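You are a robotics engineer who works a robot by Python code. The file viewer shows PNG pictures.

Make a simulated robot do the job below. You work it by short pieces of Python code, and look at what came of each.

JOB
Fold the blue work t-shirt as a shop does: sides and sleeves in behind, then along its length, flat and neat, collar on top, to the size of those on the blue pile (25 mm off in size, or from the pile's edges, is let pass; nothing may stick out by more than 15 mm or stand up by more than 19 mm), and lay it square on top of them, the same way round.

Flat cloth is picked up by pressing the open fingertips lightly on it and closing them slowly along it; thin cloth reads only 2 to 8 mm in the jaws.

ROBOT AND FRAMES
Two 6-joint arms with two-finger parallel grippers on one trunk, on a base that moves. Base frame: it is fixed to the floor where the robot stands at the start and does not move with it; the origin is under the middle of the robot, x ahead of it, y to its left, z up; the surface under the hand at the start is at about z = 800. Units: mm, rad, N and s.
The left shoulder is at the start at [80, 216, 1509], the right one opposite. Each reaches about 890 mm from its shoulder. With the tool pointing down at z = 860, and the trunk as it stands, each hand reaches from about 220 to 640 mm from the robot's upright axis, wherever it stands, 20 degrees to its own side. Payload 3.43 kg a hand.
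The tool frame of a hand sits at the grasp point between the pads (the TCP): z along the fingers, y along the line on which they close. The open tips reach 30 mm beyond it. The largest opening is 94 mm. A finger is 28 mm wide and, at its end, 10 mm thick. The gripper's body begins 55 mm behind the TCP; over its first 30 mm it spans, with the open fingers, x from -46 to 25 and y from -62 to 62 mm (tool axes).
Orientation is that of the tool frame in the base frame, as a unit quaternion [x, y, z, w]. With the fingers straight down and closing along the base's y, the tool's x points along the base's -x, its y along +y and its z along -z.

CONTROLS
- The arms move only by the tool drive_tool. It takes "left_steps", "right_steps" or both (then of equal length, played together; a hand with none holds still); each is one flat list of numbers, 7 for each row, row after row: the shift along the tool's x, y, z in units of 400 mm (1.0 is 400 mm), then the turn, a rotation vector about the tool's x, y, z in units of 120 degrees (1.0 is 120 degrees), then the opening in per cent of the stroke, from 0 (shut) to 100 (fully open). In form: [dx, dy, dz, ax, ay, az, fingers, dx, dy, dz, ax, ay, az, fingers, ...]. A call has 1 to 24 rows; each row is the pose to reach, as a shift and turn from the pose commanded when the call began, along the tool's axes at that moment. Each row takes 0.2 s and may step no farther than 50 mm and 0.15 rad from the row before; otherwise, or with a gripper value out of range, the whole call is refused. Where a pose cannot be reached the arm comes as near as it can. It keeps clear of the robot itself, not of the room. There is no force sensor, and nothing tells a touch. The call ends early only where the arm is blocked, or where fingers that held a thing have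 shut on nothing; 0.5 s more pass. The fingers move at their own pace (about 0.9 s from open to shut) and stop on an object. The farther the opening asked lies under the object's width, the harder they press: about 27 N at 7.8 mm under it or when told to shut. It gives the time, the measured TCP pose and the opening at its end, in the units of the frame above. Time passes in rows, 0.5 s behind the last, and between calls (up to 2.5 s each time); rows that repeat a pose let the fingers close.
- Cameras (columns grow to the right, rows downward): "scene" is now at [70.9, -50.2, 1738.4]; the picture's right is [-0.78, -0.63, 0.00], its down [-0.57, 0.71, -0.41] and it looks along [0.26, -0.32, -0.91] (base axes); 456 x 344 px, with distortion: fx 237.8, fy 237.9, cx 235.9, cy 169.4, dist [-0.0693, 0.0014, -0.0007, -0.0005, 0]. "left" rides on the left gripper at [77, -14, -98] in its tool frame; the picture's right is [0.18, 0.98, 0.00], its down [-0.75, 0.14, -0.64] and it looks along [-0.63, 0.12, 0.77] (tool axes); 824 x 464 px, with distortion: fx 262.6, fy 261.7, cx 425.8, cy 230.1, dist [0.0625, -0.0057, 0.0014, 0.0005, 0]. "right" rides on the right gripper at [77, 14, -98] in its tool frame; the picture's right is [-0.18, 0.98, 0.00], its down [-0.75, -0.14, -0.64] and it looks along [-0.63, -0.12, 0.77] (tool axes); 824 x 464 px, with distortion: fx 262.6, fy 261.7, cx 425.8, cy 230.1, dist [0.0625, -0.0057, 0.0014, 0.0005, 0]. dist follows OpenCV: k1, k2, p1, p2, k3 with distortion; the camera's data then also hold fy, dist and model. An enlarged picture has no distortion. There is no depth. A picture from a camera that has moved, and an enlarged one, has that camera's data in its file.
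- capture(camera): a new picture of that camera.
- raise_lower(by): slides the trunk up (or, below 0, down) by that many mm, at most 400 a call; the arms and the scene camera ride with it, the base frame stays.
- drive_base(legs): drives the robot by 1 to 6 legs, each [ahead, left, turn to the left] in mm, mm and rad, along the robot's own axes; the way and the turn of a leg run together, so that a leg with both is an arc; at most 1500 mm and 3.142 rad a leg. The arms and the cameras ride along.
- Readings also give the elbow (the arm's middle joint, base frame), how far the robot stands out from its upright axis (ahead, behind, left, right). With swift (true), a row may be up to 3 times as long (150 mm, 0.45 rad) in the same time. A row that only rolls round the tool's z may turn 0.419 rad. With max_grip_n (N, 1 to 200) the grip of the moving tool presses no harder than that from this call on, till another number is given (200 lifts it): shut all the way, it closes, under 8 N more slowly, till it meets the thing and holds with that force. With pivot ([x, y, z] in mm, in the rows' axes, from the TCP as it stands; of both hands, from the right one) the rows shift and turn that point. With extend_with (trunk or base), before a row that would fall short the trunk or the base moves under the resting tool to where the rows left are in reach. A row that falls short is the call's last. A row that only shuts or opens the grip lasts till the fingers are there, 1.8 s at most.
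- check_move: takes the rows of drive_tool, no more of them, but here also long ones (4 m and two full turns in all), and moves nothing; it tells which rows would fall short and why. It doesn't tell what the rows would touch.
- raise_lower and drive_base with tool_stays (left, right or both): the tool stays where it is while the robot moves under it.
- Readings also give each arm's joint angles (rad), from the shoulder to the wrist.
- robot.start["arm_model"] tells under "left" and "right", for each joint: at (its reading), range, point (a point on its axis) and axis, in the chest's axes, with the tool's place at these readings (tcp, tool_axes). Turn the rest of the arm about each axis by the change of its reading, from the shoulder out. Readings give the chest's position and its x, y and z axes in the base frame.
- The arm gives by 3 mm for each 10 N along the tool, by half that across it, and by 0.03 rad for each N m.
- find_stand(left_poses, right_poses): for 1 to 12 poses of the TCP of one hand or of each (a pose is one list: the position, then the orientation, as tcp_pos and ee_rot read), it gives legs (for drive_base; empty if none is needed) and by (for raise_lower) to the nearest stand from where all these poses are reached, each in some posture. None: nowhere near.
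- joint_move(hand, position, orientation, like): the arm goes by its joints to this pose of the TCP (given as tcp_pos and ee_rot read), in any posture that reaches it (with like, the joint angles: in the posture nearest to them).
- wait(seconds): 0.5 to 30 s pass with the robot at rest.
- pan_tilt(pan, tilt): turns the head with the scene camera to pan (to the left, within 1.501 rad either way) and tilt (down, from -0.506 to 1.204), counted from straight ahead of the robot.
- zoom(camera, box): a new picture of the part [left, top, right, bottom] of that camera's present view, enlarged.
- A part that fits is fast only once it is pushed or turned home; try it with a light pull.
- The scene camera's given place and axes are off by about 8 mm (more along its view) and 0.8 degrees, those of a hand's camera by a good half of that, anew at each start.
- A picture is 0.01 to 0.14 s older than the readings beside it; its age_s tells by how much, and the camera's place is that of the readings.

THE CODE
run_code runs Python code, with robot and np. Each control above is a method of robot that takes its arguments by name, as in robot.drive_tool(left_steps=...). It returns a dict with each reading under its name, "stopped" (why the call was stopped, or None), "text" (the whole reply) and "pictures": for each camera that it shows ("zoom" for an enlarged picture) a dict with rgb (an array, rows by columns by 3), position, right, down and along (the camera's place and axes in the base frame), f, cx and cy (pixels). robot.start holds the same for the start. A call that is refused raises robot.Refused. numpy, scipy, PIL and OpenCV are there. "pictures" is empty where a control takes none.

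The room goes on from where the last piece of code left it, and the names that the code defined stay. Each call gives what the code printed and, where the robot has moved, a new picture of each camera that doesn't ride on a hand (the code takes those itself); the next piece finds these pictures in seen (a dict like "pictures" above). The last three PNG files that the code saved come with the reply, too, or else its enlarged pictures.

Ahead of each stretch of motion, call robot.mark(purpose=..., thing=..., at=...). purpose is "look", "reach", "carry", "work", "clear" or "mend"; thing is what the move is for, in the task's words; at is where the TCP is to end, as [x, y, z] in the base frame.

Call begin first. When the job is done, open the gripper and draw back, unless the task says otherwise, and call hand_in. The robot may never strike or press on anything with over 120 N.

Request:
begin()

```text
The code runs in /workdir/runs/start0.
time_s: 0.0
left_tcp_pos: [573.9, -40.8, 1133.7]
left_ee_rot: [-0.001, 1.0, 0.0, 0.0]
left_opening: 94.1
left_joint angles: [-0.478, 0.658, 0.0, 1.33, 0.0, -1.988, 0.48]
left_elbow: [303.0, 100.0, 1244.0]
right_tcp_pos: [348.1, -432.1, 1011.8]
right_ee_rot: [-0.001, 1.0, 0.0, -0.001]
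right_opening: 94.1
right_joint angles: [0.679, -0.012, 0.0, 1.923, 0.0, -1.913, -0.681]
right_elbow: [106.0, -236.0, 1146.0]
trunk travel left (down, up): [-840.0, 0.0]
robot x, y, heading: [-1.4, -4.1, -0.001]
stands out: [630.0, 330.0, 310.0, 500.0]
chest position: [0.3, -0.1, 1508.4]
chest axes: [[1.0, 0.0, -0.0002], [0.0, 1.0, 0.0001], [0.0002, -0.0001, 1.0]]
head pan, tilt: [-0.892, 1.143]
at 0 s; pictures: scene
```

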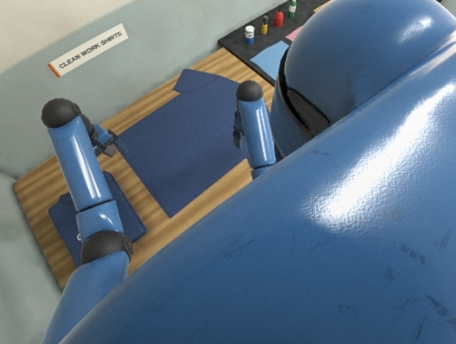

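```python
import json
from PIL import Image
for k,v in robot.start.items():
    if k not in ('pictures',): print(k, ':', v)
def save(p,name,scale=1):
    im=Image.fromarray(p['rgb'])
    if scale!=1: im=im.resize((int(im.width*scale),int(im.height*scale)),Image.LANCZOS)
    im.save(name)
for c in ['left','right','scene']:
    r=robot.capture(camera=c)
    p=r['pictures'][c]
    print({k:v for k,v in p.items() if k!='rgb'})
    save(p,c+'.png',2 if c=='scene' else 1.5)
```

```text
stopped : None
text : time_s: 0.0
left_tcp_pos: [573.9, -40.8, 1133.7]
left_ee_rot: [-0.001, 1.0, 0.0, 0.0]
left_opening: 94.1
left_joint angles: [-0.478, 0.658, 0.0, 1.33, 0.0, -1.988, 0.48]
left_elbow: [303.0, 100.0, 1244.0]
right_tcp_pos: [348.1, -432.1, 1011.8]
right_ee_rot: [-0.001, 1.0, 0.0, -0.001]
right_opening: 94.1
right_joint angles: [0.679, -0.012, 0.0, 1.923, 0.0, -1.913, -0.681]
right_elbow: [106.0, -236.0, 1146.0]
trunk travel left (down, up): [-840.0, 0.0]
robot x, y, heading: [-1.4, -4.1, -0.001]
stands out: [630.0, 330.0, 310.0, 500.0]
chest position: [0.3, -0.1, 1508.4]
chest axes: [[1.0, 0.0, -0.0002], [0.0, 1.0, 0.0001], [0.0002, -0.0001, 1.0]]
head pan, tilt: [-0.892, 1.143]
time_s : 0.0
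left_tcp_pos : [573.9, -40.8, 1133.7]
left_ee_rot : [-0.001, 1.0, 0.0, 0.0]
left_opening : 94.1
left_joint angles : [-0.478, 0.658, 0.0, 1.33, 0.0, -1.988, 0.48]
left_elbow : [303.0, 100.0, 1244.0]
right_tcp_pos : [348.1, -432.1, 1011.8]
right_ee_rot : [-0.001, 1.0, 0.0, -0.001]
right_opening : 94.1
right_joint angles : [0.679, -0.012, 0.0, 1.923, 0.0, -1.913, -0.681]
right_elbow : [106.0, -236.0, 1146.0]
trunk travel left (down, up) : [-840.0, 0.0]
robot x, y, heading : [-1.4, -4.1, -0.001]
stands out : [630.0, 330.0, 310.0, 500.0]
chest position : [0.3, -0.1, 1508.4]
chest axes : [[1.0, 0.0, -0.0002], [0.0, 1.0, 0.0001], [0.0002, -0.0001, 1.0]]
head pan, tilt : [-0.892, 1.143]
arm_model : {'left': {'at': [-0.47892, 0.65764, 0.0, 1.32977, 0.0, -1.98723, 0.47979], 'range': [[-1.8675, 1.8675], [-1.15192, 2.16421], [0.0, 0.0], [0.03491, 2.56563], [-2.86234, 2.86234], [-2.00713, 2.00713], [-3.00197, 3.00197]], 'point': [[79.7, 215.8, 102.1], [79.7, 215.8, 0.2], [138.7, 185.1, -85.8], [302.3, 100.2, -264.0], [398.1, 50.4, -256.7], [573.3, -40.6, -169.2], [573.4, -40.6, -239.2]], 'axis': [[-0.0002, 0.0001, 1.0], [-0.4608, -0.8875, 0.0], [0.0, 0.0, 0.0], [-0.4608, -0.8875, 0.0], [-0.8115, 0.4214, -0.4048], [-0.4608, -0.8875, -0.0001], [-0.0003, 0.0001, 1.0]], 'slides': [False, False, False, False, False, False, False], 'tcp': [573.4, -40.6, -374.2], 'tool_axes': [[-1.0, -0.001, -0.0003], [-0.001, 1.0, -0.0001], [0.0003, -0.0001, -1.0]]}, 'right': {'at': [0.67928, -0.01152, 0.0, 1.92335, -0.00017, -1.91271, -0.68138], 'range': [[-1.8675, 1.8675], [-1.15192, 2.16421], [0.0, 0.0], [0.03491, 2.56563], [-2.86234, 2.86234], [-2.00713, 2.00713], [-3.00197, 3.00197]], 'point': [[79.7, -215.5, 102.1], [79.7, -215.5, 0.2], [78.7, -214.7, -108.5], [105.3, -236.1, -362.6], [189.4, -304.1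, -363.5], [347.7, -431.9, -291.2], [347.7, -431.9, -361.2]], 'axis': [[0.0002, -0.0001, -1.0], [-0.6283, -0.778, -0.0001], [0.0, 0.0, 0.0], [-0.6283, -0.778, -0.0001], [0.7331, -0.592, 0.3347], [-0.6283, -0.778, 0.0001], [-0.0005, 0.0003, -1.0]], 'slides': [False, False, False, False, False, False, False], 'tcp': [347.6, -431.9, -496.2], 'tool_axes': [[-1.0, -0.002, 0.0005], [-0.002, 1.0, 0.0003], [-0.0005, 0.0003, -1.0]]}}
{'position': array([ 497.5,  -56.4, 1231.6]), 'right': array([-1.852e-01,  9.827e-01,  9.000e-04]), 'down': array([0.7528, 0.1413, 0.643 ]), 'along': array([ 0.6317,  0.1198, -0.7659]), 'f': 262.6, 'cx': 425.8, 'cy': 230.1, 'fy': 261.7, 'dist': array([ 0.0625, -0.0057,  0.0014,  0.0005,  0.    ]), 'model': 'radial', 'age_s': 0.028}
{'position': array([ 270.9, -418.3, 1109.7]), 'right': array([0.182 , 0.9833, 0.0014]), 'down': array([ 0.7538, -0.1404,  0.6419]), 'along': array([ 0.6313, -0.1158, -0.7668]), 'f': 262.6, 'cx': 425.8, 'cy': 230.1, 'fy': 261.7, 'dist': array([ 0.0625, -0.0057,  0.0014,  0.0005,  0.    ]), 'model': 'radial', 'age_s': 0.018}
{'position': array([  70.9,  -50.2, 1738.4]), 'right': array([-7.779e-01, -6.283e-01,  1.000e-04]), 'down': array([-0.572 ,  0.7081, -0.414 ]), 'along': array([ 0.26  , -0.3221, -0.9103]), 'f': 237.8, 'cx': 235.9, 'cy': 169.4, 'fy': 237.9, 'dist': array([-0.0693,  0.0014, -0.0007, -0.0005,  0.    ]), 'model': 'radial', 'age_s': 0.037}
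at 0 s; pictures: left.png, right.png, scene.png
```

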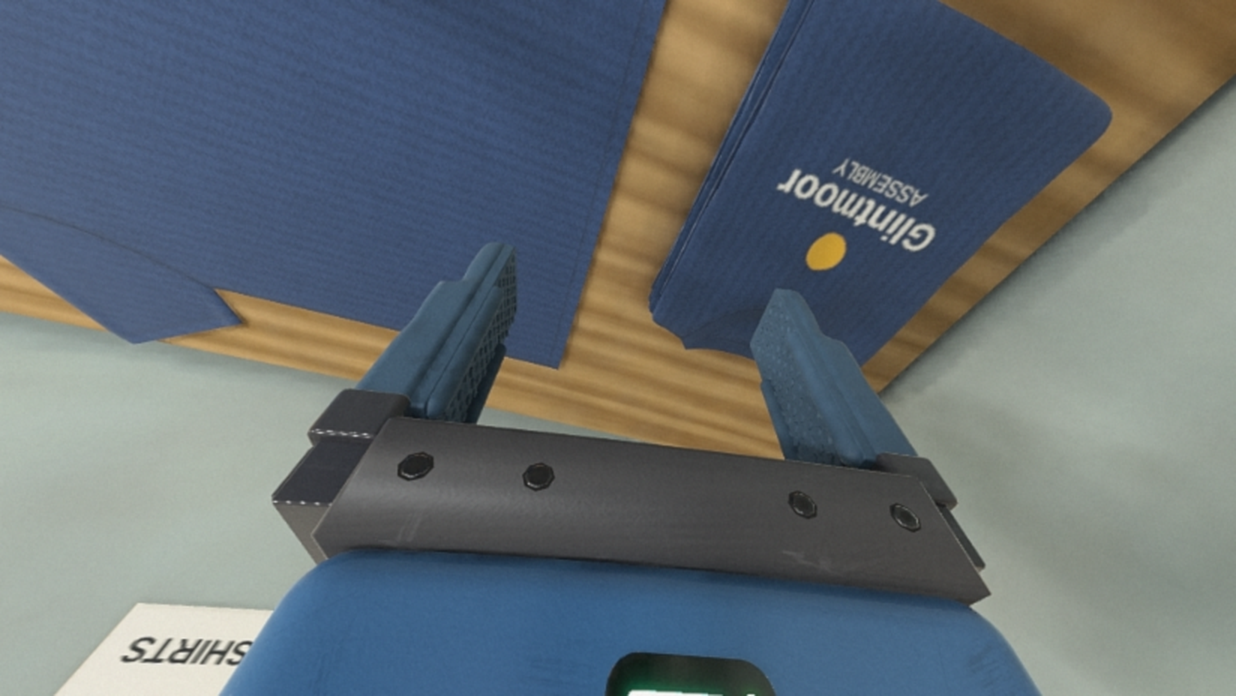

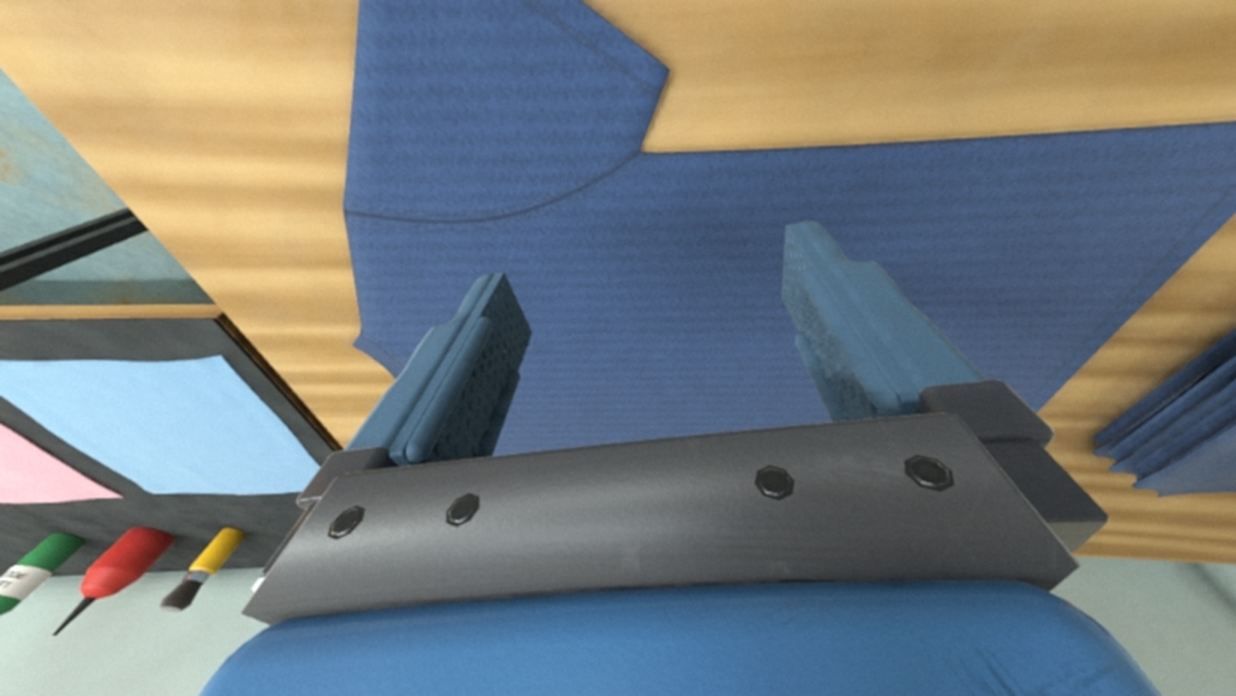

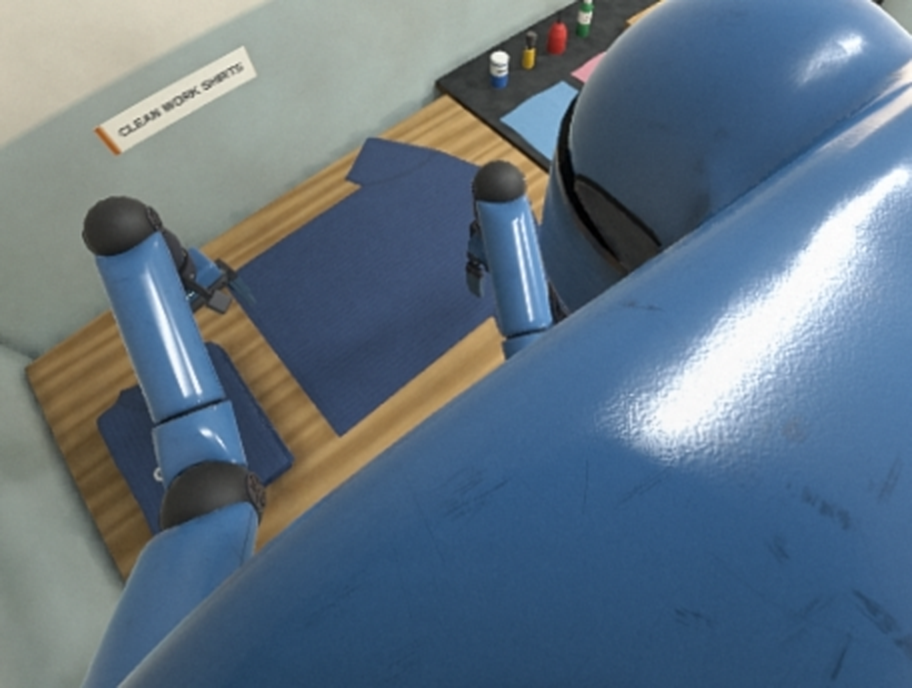

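```python
import cv2
from scipy.spatial.transform import Rotation as Rot
def project(p,P):
    P=np.asarray(P,float); d=P-np.asarray(p['position'])
    x=d@np.asarray(p['right']); y=d@np.asarray(p['down']); z=d@np.asarray(p['along'])
    zz=np.where(z>1e-3,z,np.nan)
    x=x/zz;y=y/zz
    if p.get('dist') is not None:
        k1,k2,p1,p2,k3=p['dist']; r2=x*x+y*y
        ok=r2<4.5
        rad=1+k1*r2+k2*r2**2+k3*r2**3
        xd=x*rad+2*p1*x*y+p2*(r2+2*x*x); yd=y*rad+p1*(r2+2*y*y)+2*p2*x*y
        x=np.where(ok,xd,np.nan);y=np.where(ok,yd,np.nan)
    return np.stack([p['f']*x+p['cx'],p.get('fy',p['f'])*y+p['cy']],-1)
def ray(p,u,v):
    x=(u-p['cx'])/p['f']; y=(v-p['cy'])/p.get('fy',p['f'])
    if p.get('dist') is not None:
        k1,k2,p1,p2,k3=p['dist']; x0,y0=x,y
        for i in range(50):
            r2=x*x+y*y; rad=1+k1*r2+k2*r2**2+k3*r2**3
            x=(x0-(2*p1*x*y+p2*(r2+2*x*x)))/rad; y=(y0-(p1*(r2+2*y*y)+2*p2*x*y))/rad
    d=x*np.asarray(p['right'])+y*np.asarray(p['down'])+np.asarray(p['along'])
    return d/np.linalg.norm(d)
def hit(p,u,v,z=800):
    d=ray(p,u,v); o=np.asarray(p['position']); return o+d*(z-o[2])/d[2]
def tri(obs):
    A=np.zeros((3,3));b=np.zeros(3)
    for p,u,v in obs:
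        d=ray(p,u,v);M=np.eye(3)-np.outer(d,d);A+=M;b+=M@np.asarray(p['position'])
    X=np.linalg.solve(A,b)
    return X,[np.linalg.norm(np.cross(X-p['position'],ray(p,u,v))) for p,u,v in obs]
def ortho(p,name=None,z=800,xr=(150,1000),yr=(-850,450),s=1.0,grid=50,gain=1.0,pts=None):
    # picture: up = +x, left = +y
    xs=np.arange(xr[1],xr[0],-1/s); ys=np.arange(yr[1],yr[0],-1/s)
    X,Y=np.meshgrid(xs,ys,indexing='ij')
    uv=project(p,np.stack([X,Y,np.full_like(X,z)],-1)); uv=np.nan_to_num(uv,nan=-10).astype(np.float32)
    im=cv2.remap(p['rgb'],uv[...,0],uv[...,1],cv2.INTER_CUBIC)
    if gain!=1: im=np.clip(im.astype(float)*gain,0,255).astype(np.uint8)
    raw=im.copy()
    if grid:
        ov=im.copy()
        for x in range(int(np.ceil(xr[0]/grid)*grid),int(xr[1])+1,grid):
            r=int(round((xr[1]-x)*s)); cv2.line(ov,(0,r),(im.shape[1],r),(255,255,255),1)
        for y in range(int(np.ceil(yr[0]/grid)*grid),int(yr[1])+1,grid):
            c=int(round((yr[1]-y)*s)); cv2.line(ov,(c,0),(c,im.shape[0]),(255,255,255),1)
        im=cv2.addWeighted(ov,0.22,im,0.78,0)
        for x in range(int(np.ceil(xr[0]/grid)*grid),int(xr[1])+1,grid):
            r=int(round((xr[1]-x)*s)); cv2.putText(im,str(x),(2,r-2),0,0.4,(255,255,0),1)
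        for y in range(int(np.ceil(yr[0]/grid)*grid),int(yr[1])+1,grid):
            c=int(round((yr[1]-y)*s)); cv2.putText(im,str(y),(c+2,12),0,0.4,(255,255,0),1)
    if pts is not None:
        for q in pts: cv2.circle(im,(int(round((yr[1]-q[1])*s)),int(round((xr[1]-q[0])*s))),3,(255,0,0),-1)
    if name: Image.fromarray(im).save(name)
    return raw
P0={c:robot.capture(camera=c)['pictures'][c] for c in ['left','right','scene']}
robot.mark(purpose='look',thing='blue work t-shirt and the blue pile',at=[573.9,-40.8,1133.7])
r=robot.pan_tilt(pan=-0.25,tilt=1.0)
print(r['text'])
S1=robot.capture(camera='scene')['pictures']['scene']
ortho(S1,'o1.png');ortho(P0['left'],'o2.png');ortho(P0['right'],'o3.png')
```

```text
time_s: 1.4
left_tcp_pos: [573.9, -40.8, 1133.7]
left_ee_rot: [-0.001, 1.0, 0.0, 0.0]
left_opening: 94.1
left_joint angles: [-0.478, 0.658, 0.0, 1.33, 0.0, -1.988, 0.48]
left_elbow: [303.0, 100.0, 1244.0]
right_tcp_pos: [348.1, -432.1, 1011.8]
right_ee_rot: [-0.001, 1.0, 0.0, -0.001]
right_opening: 94.1
right_joint angles: [0.679, -0.012, 0.0, 1.923, 0.0, -1.913, -0.681]
right_elbow: [106.0, -236.0, 1146.0]
trunk travel left (down, up): [-840.0, 0.0]
robot x, y, heading: [-1.4, -4.1, -0.001]
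stands out: [630.0, 330.0, 310.0, 500.0]
chest position: [0.4, -0.1, 1508.4]
chest axes: [[1.0, 0.0, -0.0002], [0.0, 1.0, 0.0001], [0.0002, -0.0001, 1.0]]
head pan, tilt: [-0.251, 1.002]
at 1 s; pictures: scene, o1.png, o2.png, o3.png
```

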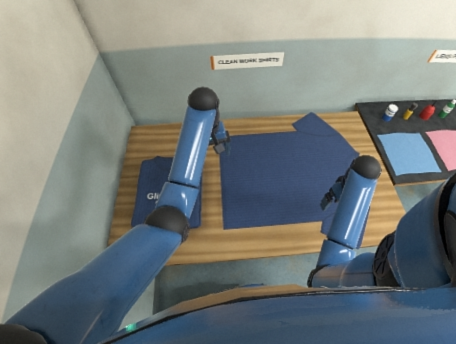

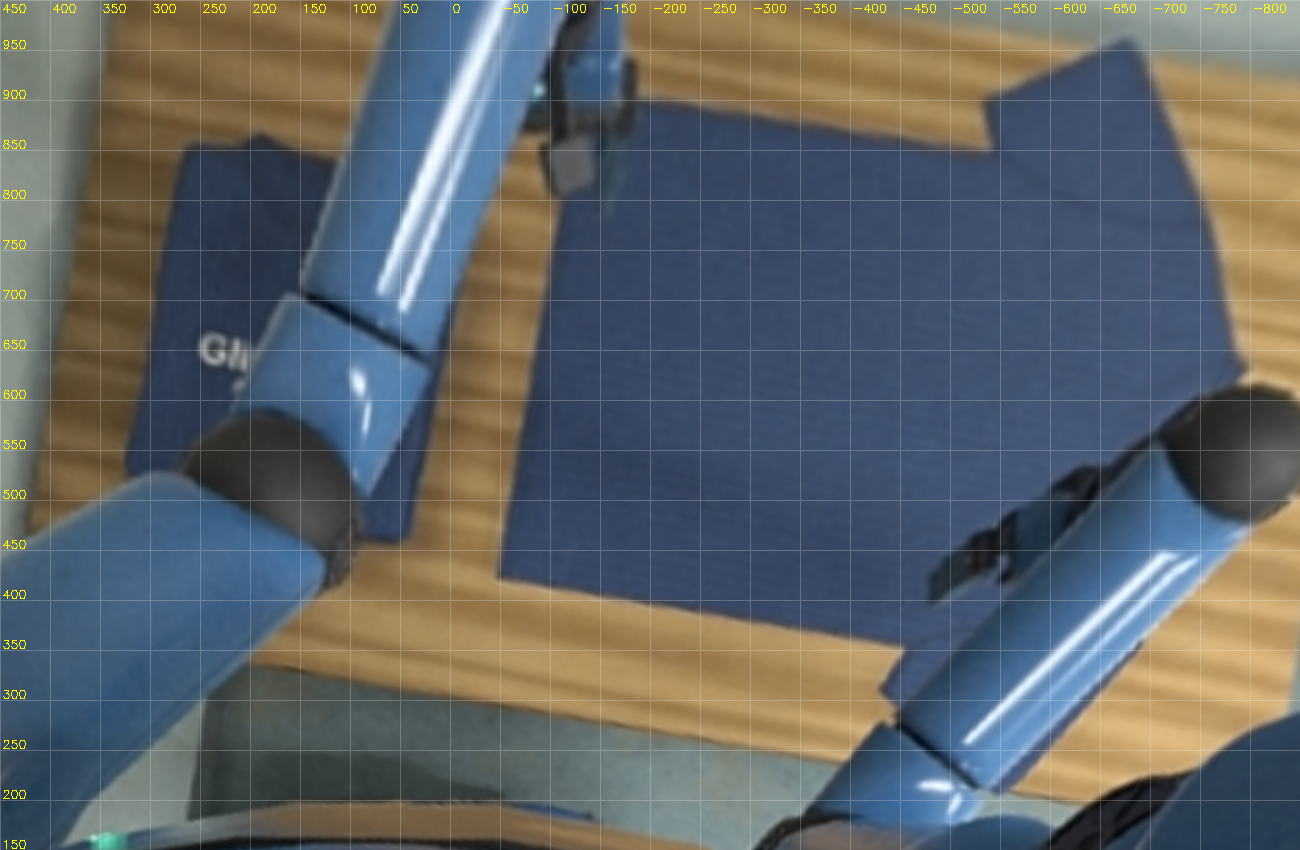

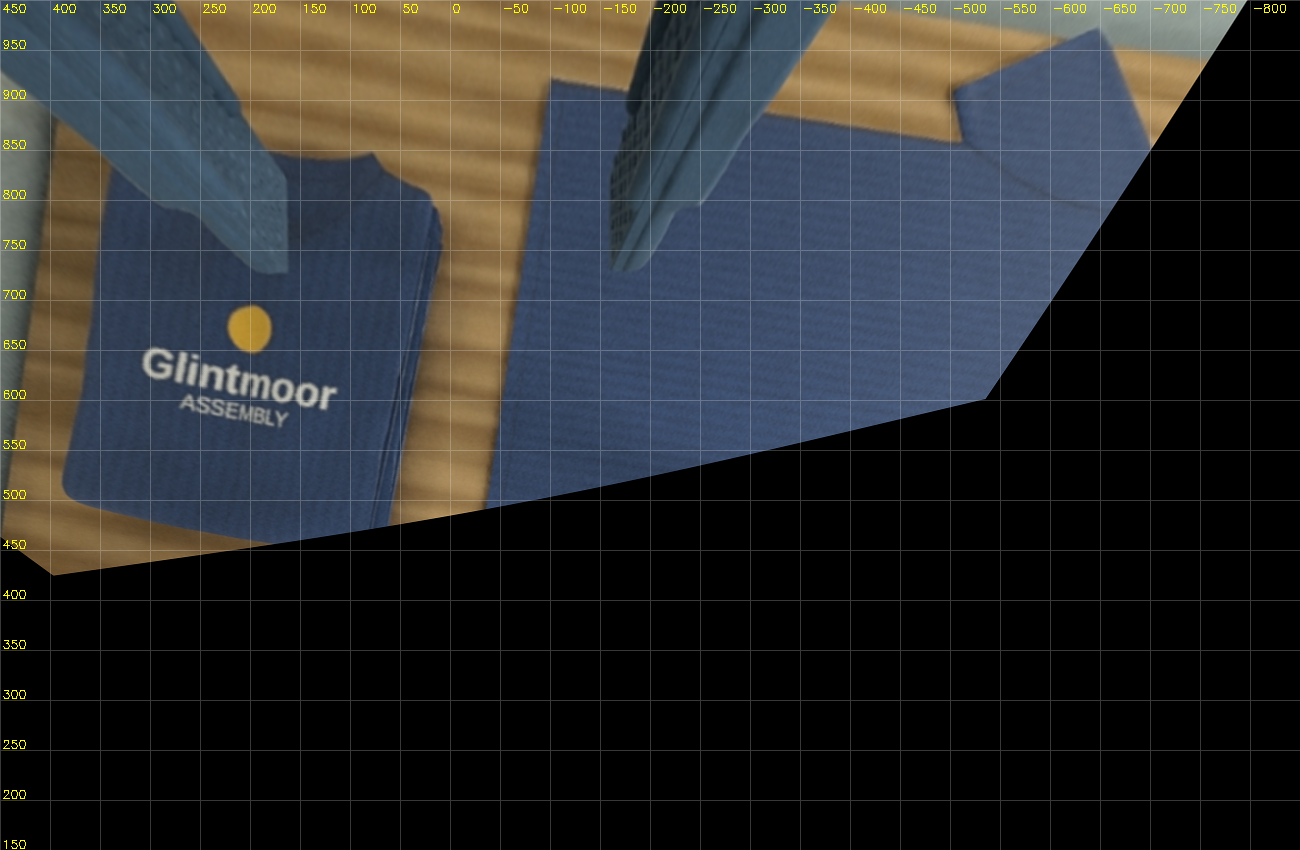

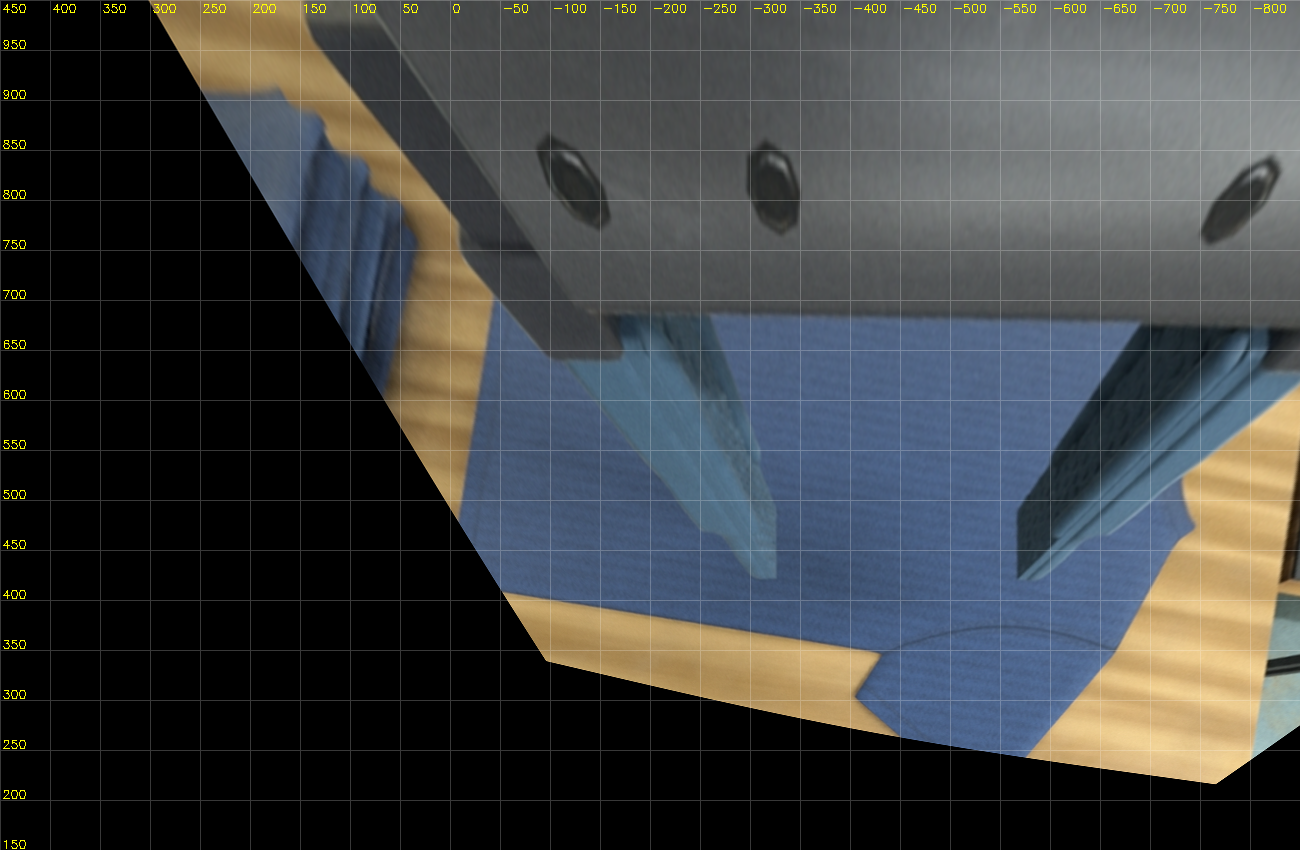

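```python
def zoom(cam,box):
    r=robot.zoom(camera=cam,box=list(box)); return r['pictures']['zoom']
Z1=zoom('scene',[100,90,260,270]); Z2=zoom('scene',[250,90,410,270]); 
for z in (Z1,Z2): print(z['rgb'].shape,{k:v for k,v in z.items() if k!='rgb'})
save(Z1,'z1.png',2);save(Z2,'z2.png',2)
```

```text
(347, 456, 3) {'position': array([ 103.3,  -18.8, 1748.3]), 'right': array([-0.2483, -0.9687,  0.    ]), 'down': array([-0.8162,  0.2092, -0.5386]), 'along': array([ 0.5217, -0.1337, -0.8426]), 'f': 442.7, 'cx': 336.5, 'cy': 152.2, 'age_s': 0.038}
(347, 456, 3) {'position': array([ 103.3,  -18.8, 1748.3]), 'right': array([-0.2483, -0.9687,  0.    ]), 'down': array([-0.8162,  0.2092, -0.5386]), 'along': array([ 0.5217, -0.1337, -0.8426]), 'f': 434.2, 'cx': 46.6, 'cy': 152.0, 'age_s': 0.038}
at 1 s; pictures: z1.png, z2.png
```

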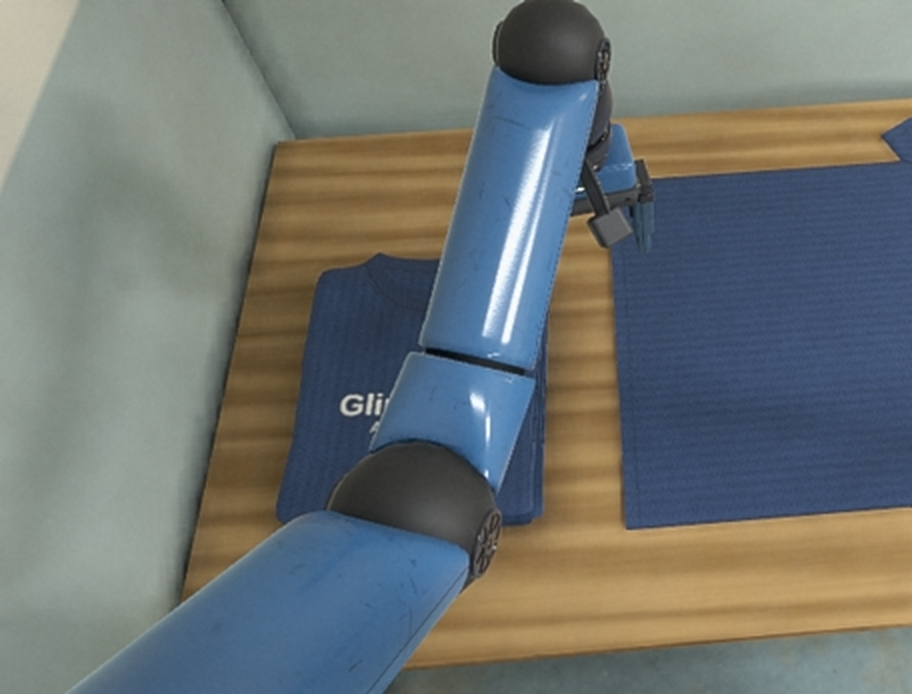

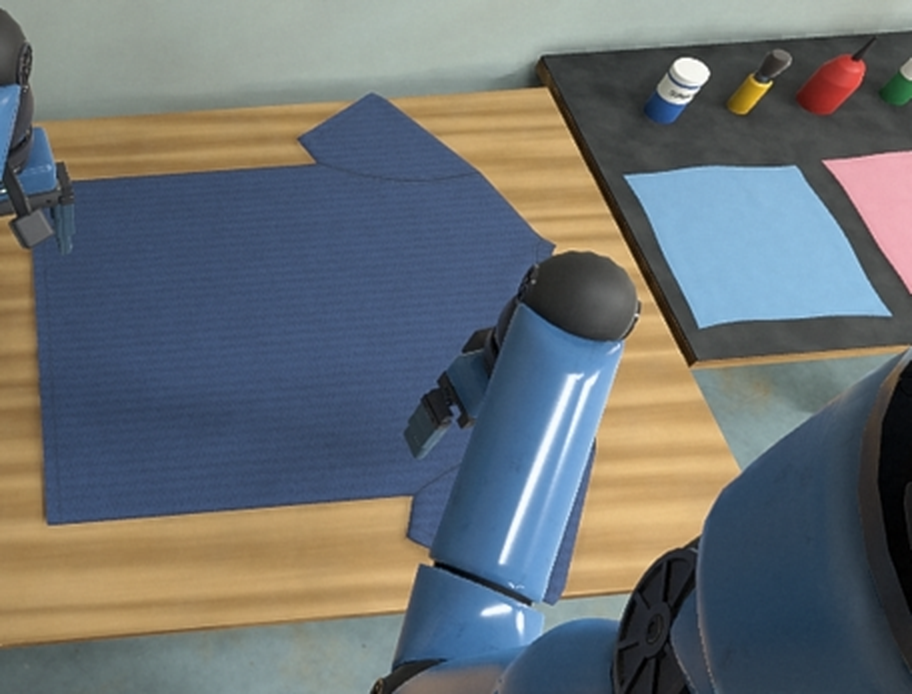

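```python
def tiles(cam,box,nx,ny,ov=6):
    l,t,r_,b=box; out=[]
    W,H=(456,344) if cam=='scene' else (824,464)
    for i in range(nx):
        for j in range(ny):
            bx=[max(0,l+(r_-l)*i/nx-ov),max(0,t+(b-t)*j/ny-ov),min(W,l+(r_-l)*(i+1)/nx+ov),min(H,t+(b-t)*(j+1)/ny+ov)]
            out.append(zoom(cam,[int(round(v)) for v in bx]))
    return out
def stitch(ts,f=None):
    # one undistorted picture out of enlarged tiles
    f=f or min(t['f'] for t in ts)
    x0=min(-t['cx']/t['f'] for t in ts);x1=max((t['rgb'].shape[1]-t['cx'])/t['f'] for t in ts)
    y0=min(-t['cy']/t['f'] for t in ts);y1=max((t['rgb'].shape[0]-t['cy'])/t['f'] for t in ts)
    W=int((x1-x0)*f);H=int((y1-y0)*f);cx=-x0*f;cy=-y0*f
    acc=np.zeros((H,W,3),np.float32);ws=np.zeros((H,W),np.float32)
    for t in ts:
        k=f/t['f'];M=np.array([[k,0,cx-k*t['cx']],[0,k,cy-k*t['cy']]])
        h,w=t['rgb'].shape[:2]
        wt=np.minimum.outer(np.minimum(np.arange(h),np.arange(h)[::-1]),np.minimum(np.arange(w),np.arange(w)[::-1])).astype(np.float32)**2+1e-3
        wi=cv2.warpAffine(wt,M,(W,H));acc+=cv2.warpAffine(t['rgb'],M,(W,H),flags=cv2.INTER_CUBIC,borderMode=cv2.BORDER_REPLICATE)*wi[...,None];ws+=wi
    p={k:ts[0][k] for k in ('position','right','down','along')}
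    p.update(rgb=(acc/np.maximum(ws,1e-6)[...,None]).clip(0,255).astype(np.uint8),f=f,cx=cx,cy=cy)
    return p
SA=stitch(tiles('scene',[100,90,420,280],4,3))
LA=stitch(tiles('left',[0,0,824,320],4,2),f=450)
RA=stitch(tiles('right',[0,0,824,400],4,2),f=450)
for n,p in (('sa',SA),('la',LA),('ra',RA)): print(p['rgb'].shape,p['f'],p['cx'],p['cy']); save(p,n+'.png')
```

```text
(899, 1493, 3) 989.5 632.6674615534358 376.71905039324207
(544, 1386, 3) 450 693.1630971993411 381.0358565737052
(675, 1386, 3) 450 693.1578947368421 381.07707509881425
at 1 s; pictures: sa.png, la.png, ra.png
```

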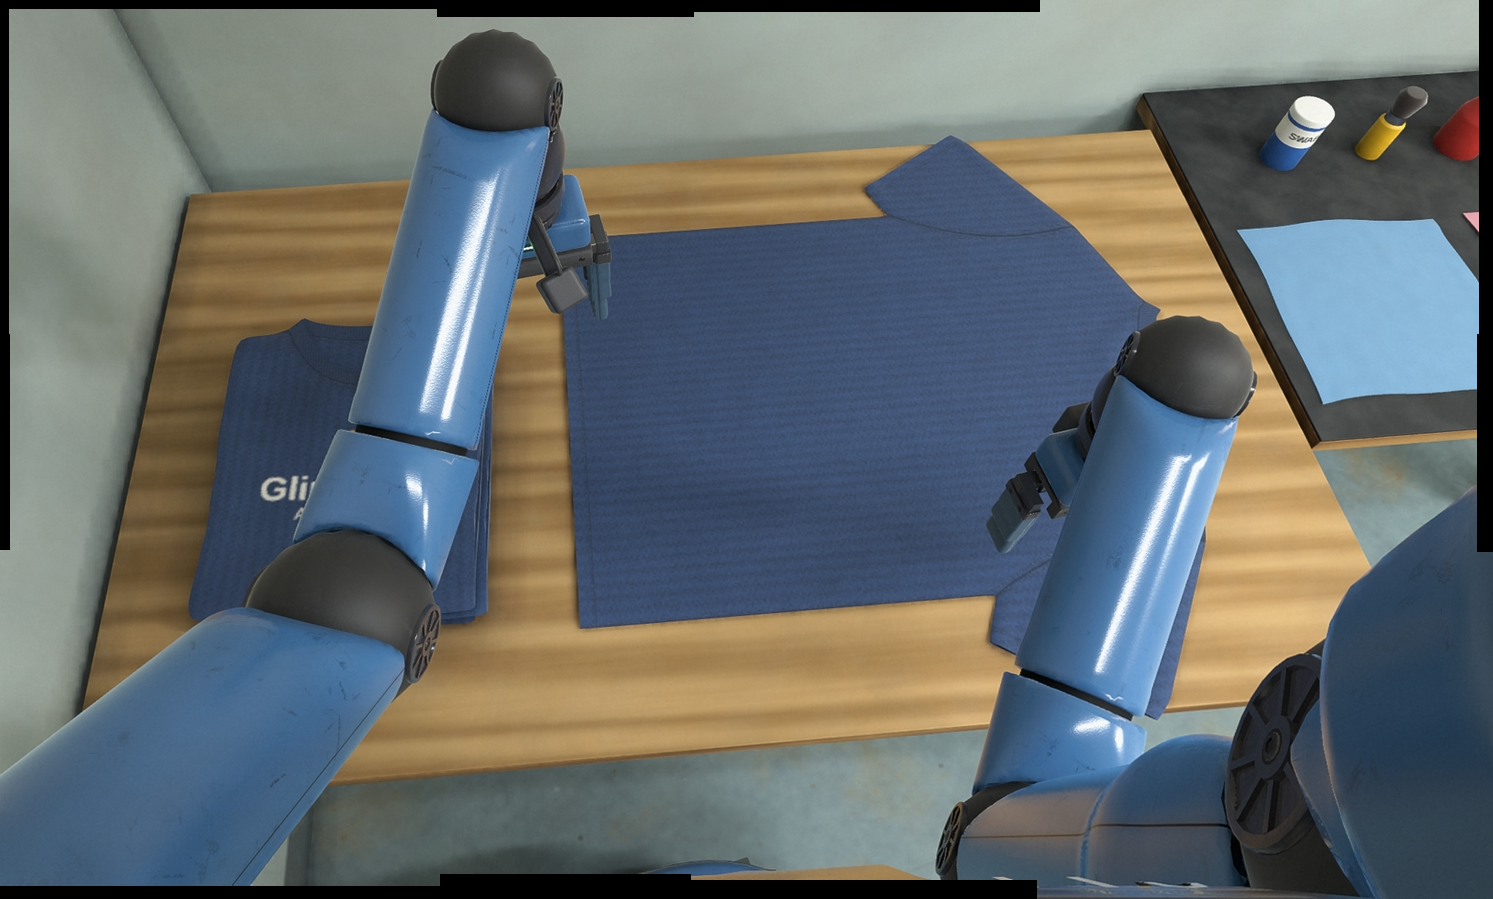

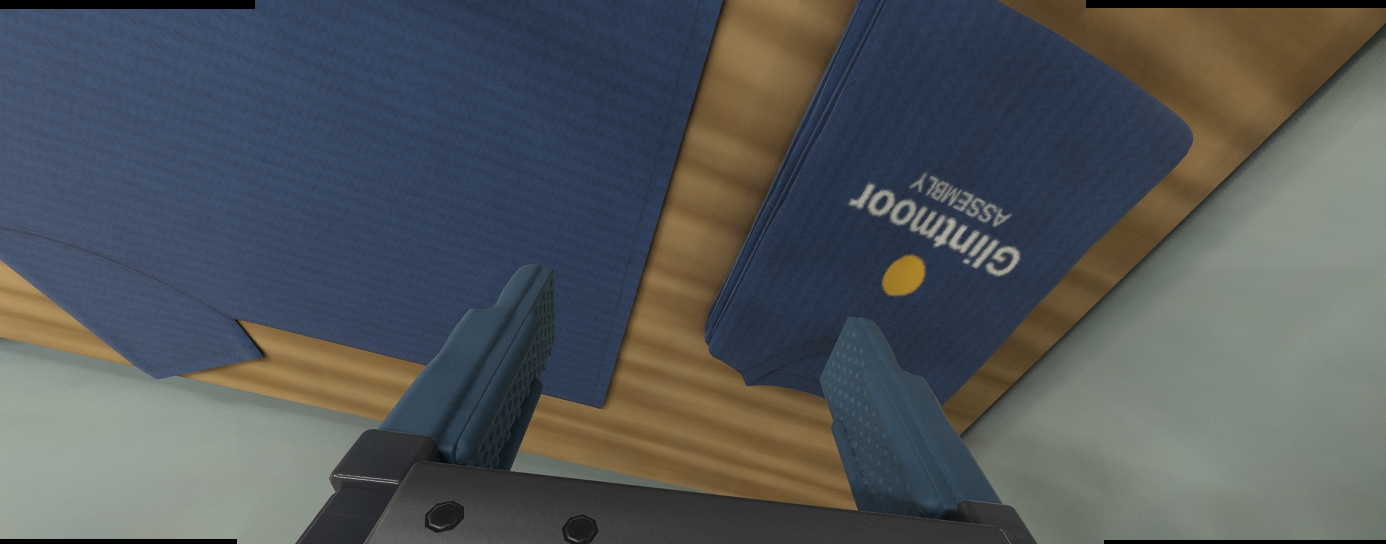

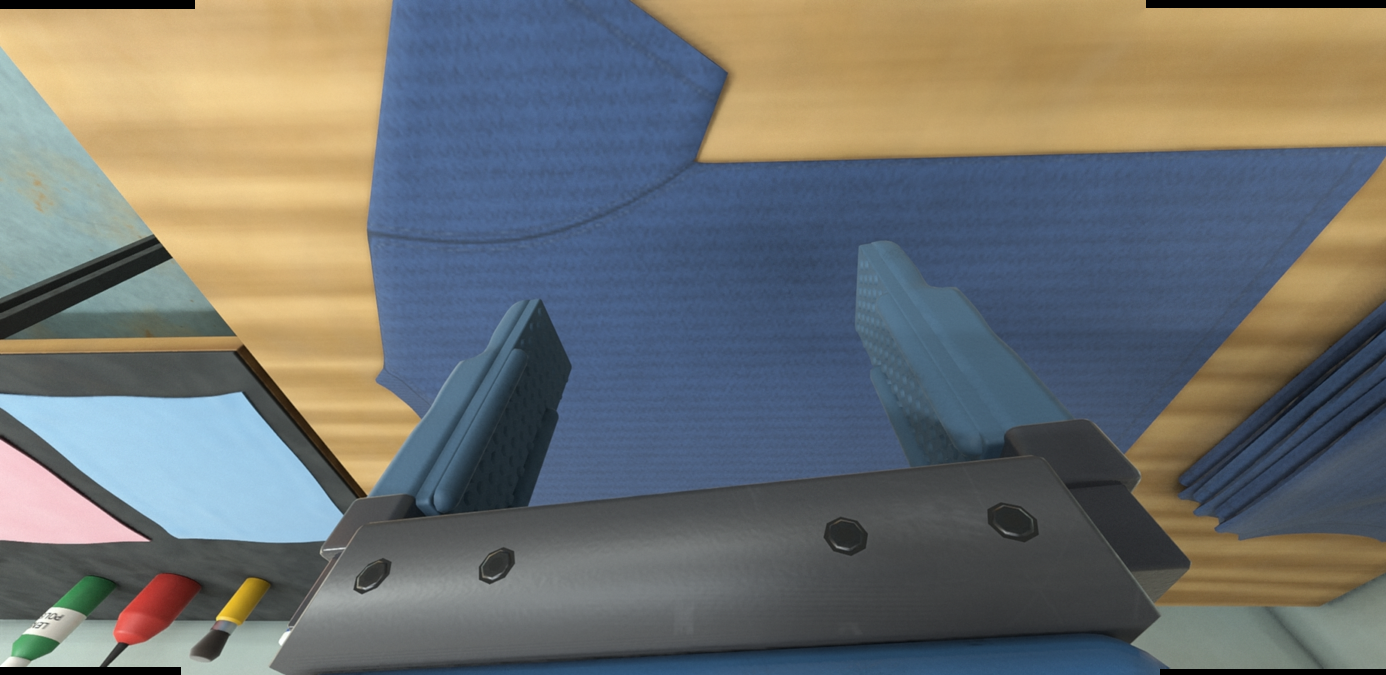

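```python
def crops(items,name,r=20,k=6,cols=6):
    tl=[]
    for lab,p,(u,v) in items:
        im=cv2.warpAffine(p['rgb'],np.array([[k,0,-k*(u-r)],[0,k,-k*(v-r)]],float),(2*r*k,2*r*k),flags=cv2.INTER_CUBIC)
        for d in range(-15,16,5):
            cv2.line(im,(k*(r+d),0),(k*(r+d),6),(255,255,0),1);cv2.line(im,(0,k*(r+d)),(6,k*(r+d)),(255,255,0),1)
        cv2.drawMarker(im,(k*r,k*r),(255,0,0),cv2.MARKER_CROSS,12,1)
        cv2.putText(im,f'{lab} {u:.0f},{v:.0f}',(8,2*r*k-6),0,0.45,(255,255,255),1);tl.append(im)
    while len(tl)%cols: tl.append(np.zeros_like(tl[0]))
    Image.fromarray(np.vstack([np.hstack(tl[i:i+cols]) for i in range(0,len(tl),cols)])).save(name)
oS=dict(hemN=(580,628),pitF=(886,216),slF=(865,188),tipF=(951,135),shF=(1074,226),colF=(1160,309),pitN=(995,595),slN=(990,642),tipN=(1157,719),tFL=(190,197),tFR=(1149,130),pcL=(304,319),bl1=(1323,403),bl2=(1238,230),nb=(1320,441),fL=(602,319),fR=(1005,552))
oL=dict(hemF=(603,408),pitF=(236,320),slF=(264,357),tipF=(157,379),pcR=(748,386))
oR=dict(pitN=(696,162),slN=(728,72),shN=(367,232),colN=(376,379),bl1=(244,392),nb=(238,348),tFL=(1322,604),pcR=(1238,539))
crops([('S'+k,SA,v) for k,v in oS.items()],'c1.png')
crops([('L'+k,LA,v) for k,v in oL.items()]+[('R'+k,RA,v) for k,v in oR.items()],'c2.png')
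for k in oS:
    obs=[(SA,*oS[k])]+([(LA,*oL[k])] if k in oL else [])+([(RA,*oR[k])] if k in oR else [])
    if len(obs)>1: X,e=tri(obs); print(k,X.round(1),np.round(e,1))
print('pcR',tri([(LA,*oL['pcR']),(RA,*oR['pcR'])]))
print(project(SA,[[573.9,-40.8-52,1103.7],[348.1,-432.1+52,981.8]]))
```

```text
pitF [ 911.5 -582.5  727.3] [7.5 7.5]
slF [ 970.7 -574.2  725.4] [9. 9.]
tipF [1027.9 -726.   737.6] [10.1 10.1]
pitN [ 333.9 -427.9  858.9] [1.3 1.3]
slN [ 297.4 -406.4  853. ] [0.7 0.7]
tFL [1044.4  302.6  841.3] [8.1 8.1]
bl1 [ 493.5 -960.   741.6] [7.1 7.1]
nb [ 455.8 -950.3  716.2] [4.3 4.3]
pcR (array([800.10543649,  64.26046602, 855.9103339 ]), [np.float64(2.9137965584412955), np.float64(2.9137965584412897)])
[[576.70080788 311.78510394]
 [980.86180937 542.20001532]]
at 1 s; pictures: c1.png, c2.png
```

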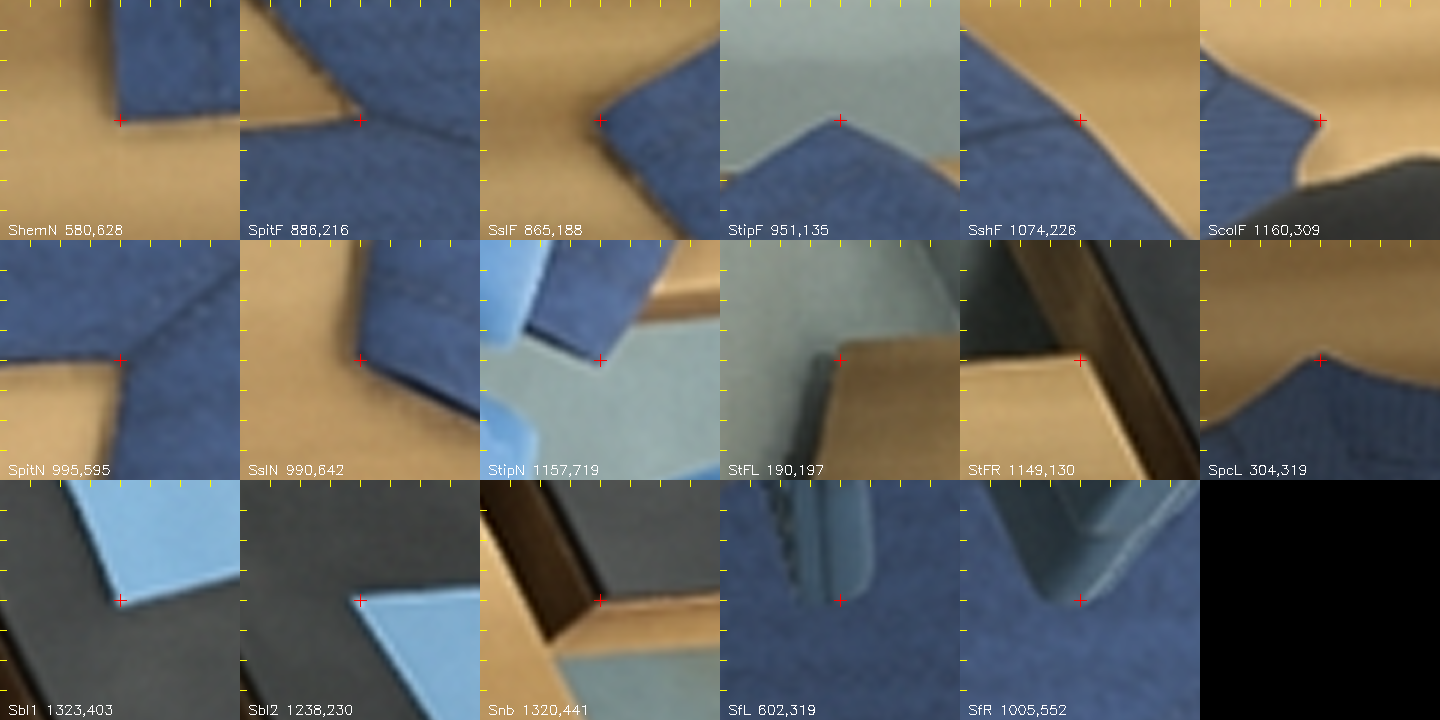

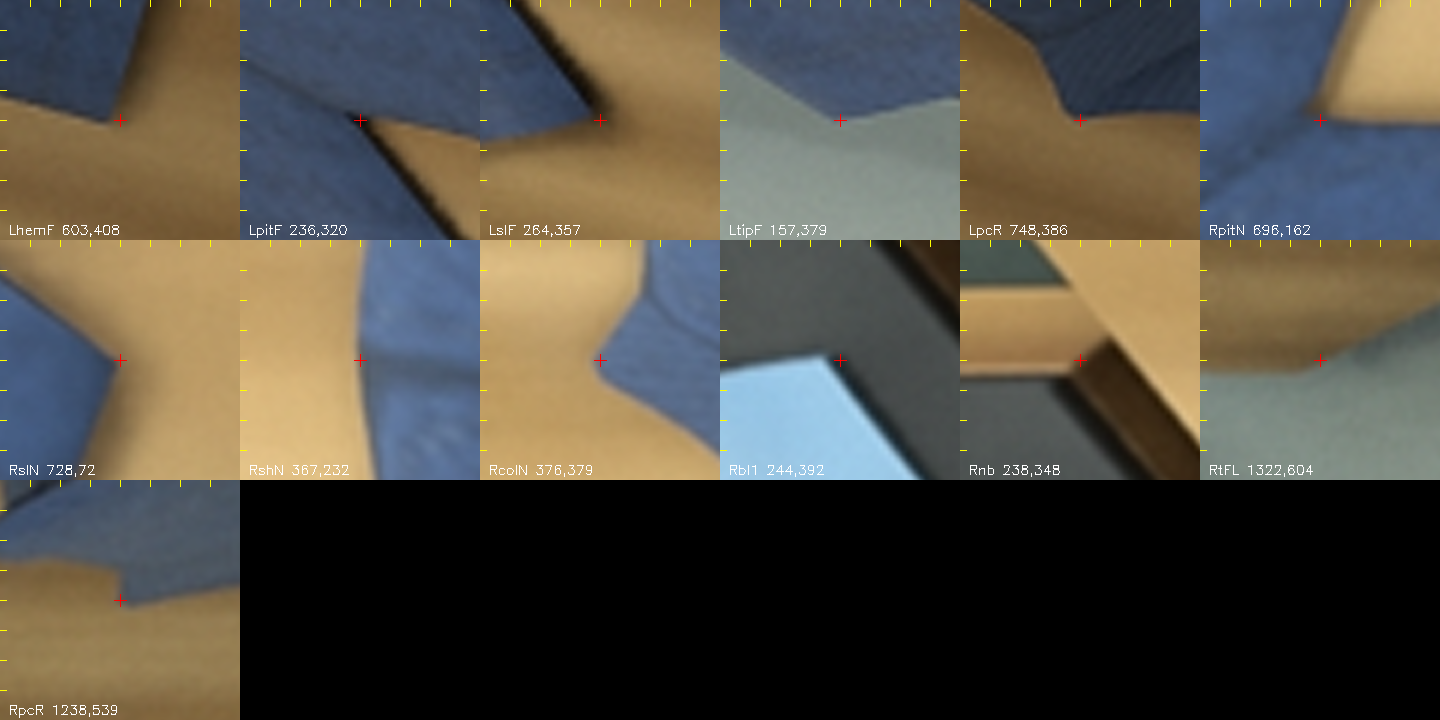

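```python
from scipy.optimize import least_squares
CAL={'scene':np.zeros(6),'left':np.zeros(6),'right':np.zeros(6)}
def fix(p,cam,c=None):
    c=CAL[cam] if c is None else c
    R=np.stack([p['right'],p['down'],p['along']],1); U,_,Vt=np.linalg.svd(R);R=U@Vt
    R2=R@Rot.from_rotvec(c[3:]).as_matrix()
    q=dict(p);q.update(position=np.asarray(p['position'])+R@c[:3],right=R2[:,0],down=R2[:,1],along=R2[:,2]);return q
OBS=[] # cam, pic, name, u, v, sigma px
oS.update(pitF=(885,216),slF=(864.5,188),tFL=(190,194),tFR=(1149,129),bl1=(1323,404),fL=(600,319),fR=(1003,551),pitN=(996,595.5))
oL.update(hemF=(601.5,408.5),pitF=(235,319),pcR=(746,385.5))
oR.update(pitN=(694,162),bl1=(241,391),nb=(236,351),tFL=(1319,606),pcR=(1238,540))
for k,v in oS.items(): OBS.append(('scene',SA,k,*v,1.2))
for k,v in oL.items(): OBS.append(('left',LA,k,*v,1.2))
for k,v in oR.items(): OBS.append(('right',RA,k,*v,1.2))
KNOWN={'fL':([573.9,-40.8-51,1103.7],2.5),'fR':([348.1,-432.1+51,981.8],2.5)}
ONP={k:(3,1.5) for k in 'hemN hemF pitF pitN shF shN colF colN tipF tipN'.split()}
ONP.update(slF=(6,3),slN=(6,3),tFL=(0,1),tFR=(0,1))
def BA(sym=True,zprior=(800,5)):
    cnt={}
    for o in OBS: cnt[o[2]]=cnt.get(o[2],0)+1
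    names=[k for k in cnt if cnt[k]>1 or k in ONP or k in KNOWN]
    X0=[]
    for k in names:
        o=[o for o in OBS if o[2]==k][0]
        X0.append(KNOWN[k][0] if k in KNOWN else hit(o[1],o[3],o[4],800))
    def res(x):
        c={'scene':x[0:6],'left':x[6:12],'right':x[12:18]};zt=x[18];X=dict(zip(names,x[19:].reshape(-1,3)));r=[]
        for cam,p,k,u,v,s in OBS:
            if k in X: r+=list((project(fix(p,cam,c[cam]),X[k])-[u,v])/s)
        r+=list(c['scene']/[5,5,8,.012,.012,.012])
        for h in('left','right'): r+=list(c[h]/[3,3,4,.006,.006,.006])
        r.append((zt-zprior[0])/zprior[1])
        for k in names:
            if k in ONP: r.append((X[k][2]-zt-ONP[k][0])/ONP[k][1])
            if k in KNOWN: r+=list((X[k]-KNOWN[k][0])/KNOWN[k][1])
        if sym:
            n=X['hemF']-X['hemN'];n=n/np.linalg.norm(n);m=(X['hemF']+X['hemN'])/2
            for a in ('pit','sl','tip','sh','col'):
                F=X[a+'F'];N=X[a+'N'];Fm=F-2*((F-m)@n)*n; r+=list((Fm-N)[:2]/3)
        return np.array(r)
    s=least_squares(res,np.r_[np.zeros(18),800,np.ravel(X0)],x_scale='jac')
    x=s.x;cov=np.linalg.inv(s.jac.T@s.jac);sd=np.sqrt(np.diag(cov))
    CAL.update(scene=x[:6],left=x[6:12],right=x[12:18])
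    print('cost',s.cost,'zt',x[18],'+-',sd[18])
    for k in CAL: print(k,CAL[k][:3].round(1),np.degrees(CAL[k][3:]).round(2))
    return dict(zip(names,x[19:].reshape(-1,3))),x[18],dict(zip(names,sd[19:].reshape(-1,3)))
PT,ZT,SD=BA()
for k in PT: print(k,PT[k].round(1),SD[k].round(1))
ortho(fix(SA,'scene'),'o1.png',z=ZT+2,xr=(100,1100),yr=(-900,500));ortho(fix(LA,'left'),'o2.png',z=856,xr=(400,900),yr=(-50,450),s=2)
```

```text
cost 16.801005288664065 zt 801.8008556018148 +- 3.4987824282564435
scene [ -2.8  -6.3 -10.6] [-0.26 -1.12 -0.3 ]
left [-0.6 -1.  -2.9] [ 0.11 -0.36  0.12]
right [1.5 6.1 9.3] [-0.18 -0.72 -0.5 ]
hemN [422.5 -25.8 804.8] [2.6 2.4 3.8]
pitF [ 851.9 -512.8  804.8] [4.5 3.6 3.7]
slF [ 901.7 -501.9  806.9] [4.9 3.8 4. ]
tipF [ 964.7 -648.9  805. ] [5.4 4.5 3.7]
shF [ 778.2 -734.2  804.9] [4.5 4.8 3.8]
colF [ 636.3 -772.7  804.8] [3.8 4.8 3.8]
pitN [ 355.9 -436.2  804.7] [2.2 2.5 3.7]
slN [ 313.3 -409.4  807.6] [2.1 2.4 4.1]
tipN [ 209.6 -530.1  804.9] [2.5 3.4 3.8]
tFL [1111.7  351.6  802.2] [7.6 5.6 3.6]
tFR [ 912.6 -913.5  801.8] [5.8 6.5 3.6]
bl1 [ 475.6 -885.7  799.3] [4.6 9.2 8. ]
nb [ 437.3 -859.4  793.9] [4.2 9.1 8.3]
fL [ 572.1  -91.8 1102.4] [2.1 1.8 2.3]
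fR [ 344.5 -380.9  980.6] [1.8 1.9 2.3]
hemF [ 915.4 -103.6  804.8] [5.3 2.8 3.7]
pcR [809.9  60.  845.1] [5.1 3.7 4.2]
shN [ 359.3 -667.5  804.7] [2.7 4.5 3.7]
colN [ 481.  -746.7  804.1] [3.4 5.2 3.7]
at 1 s; pictures: o1.png, o2.png
```

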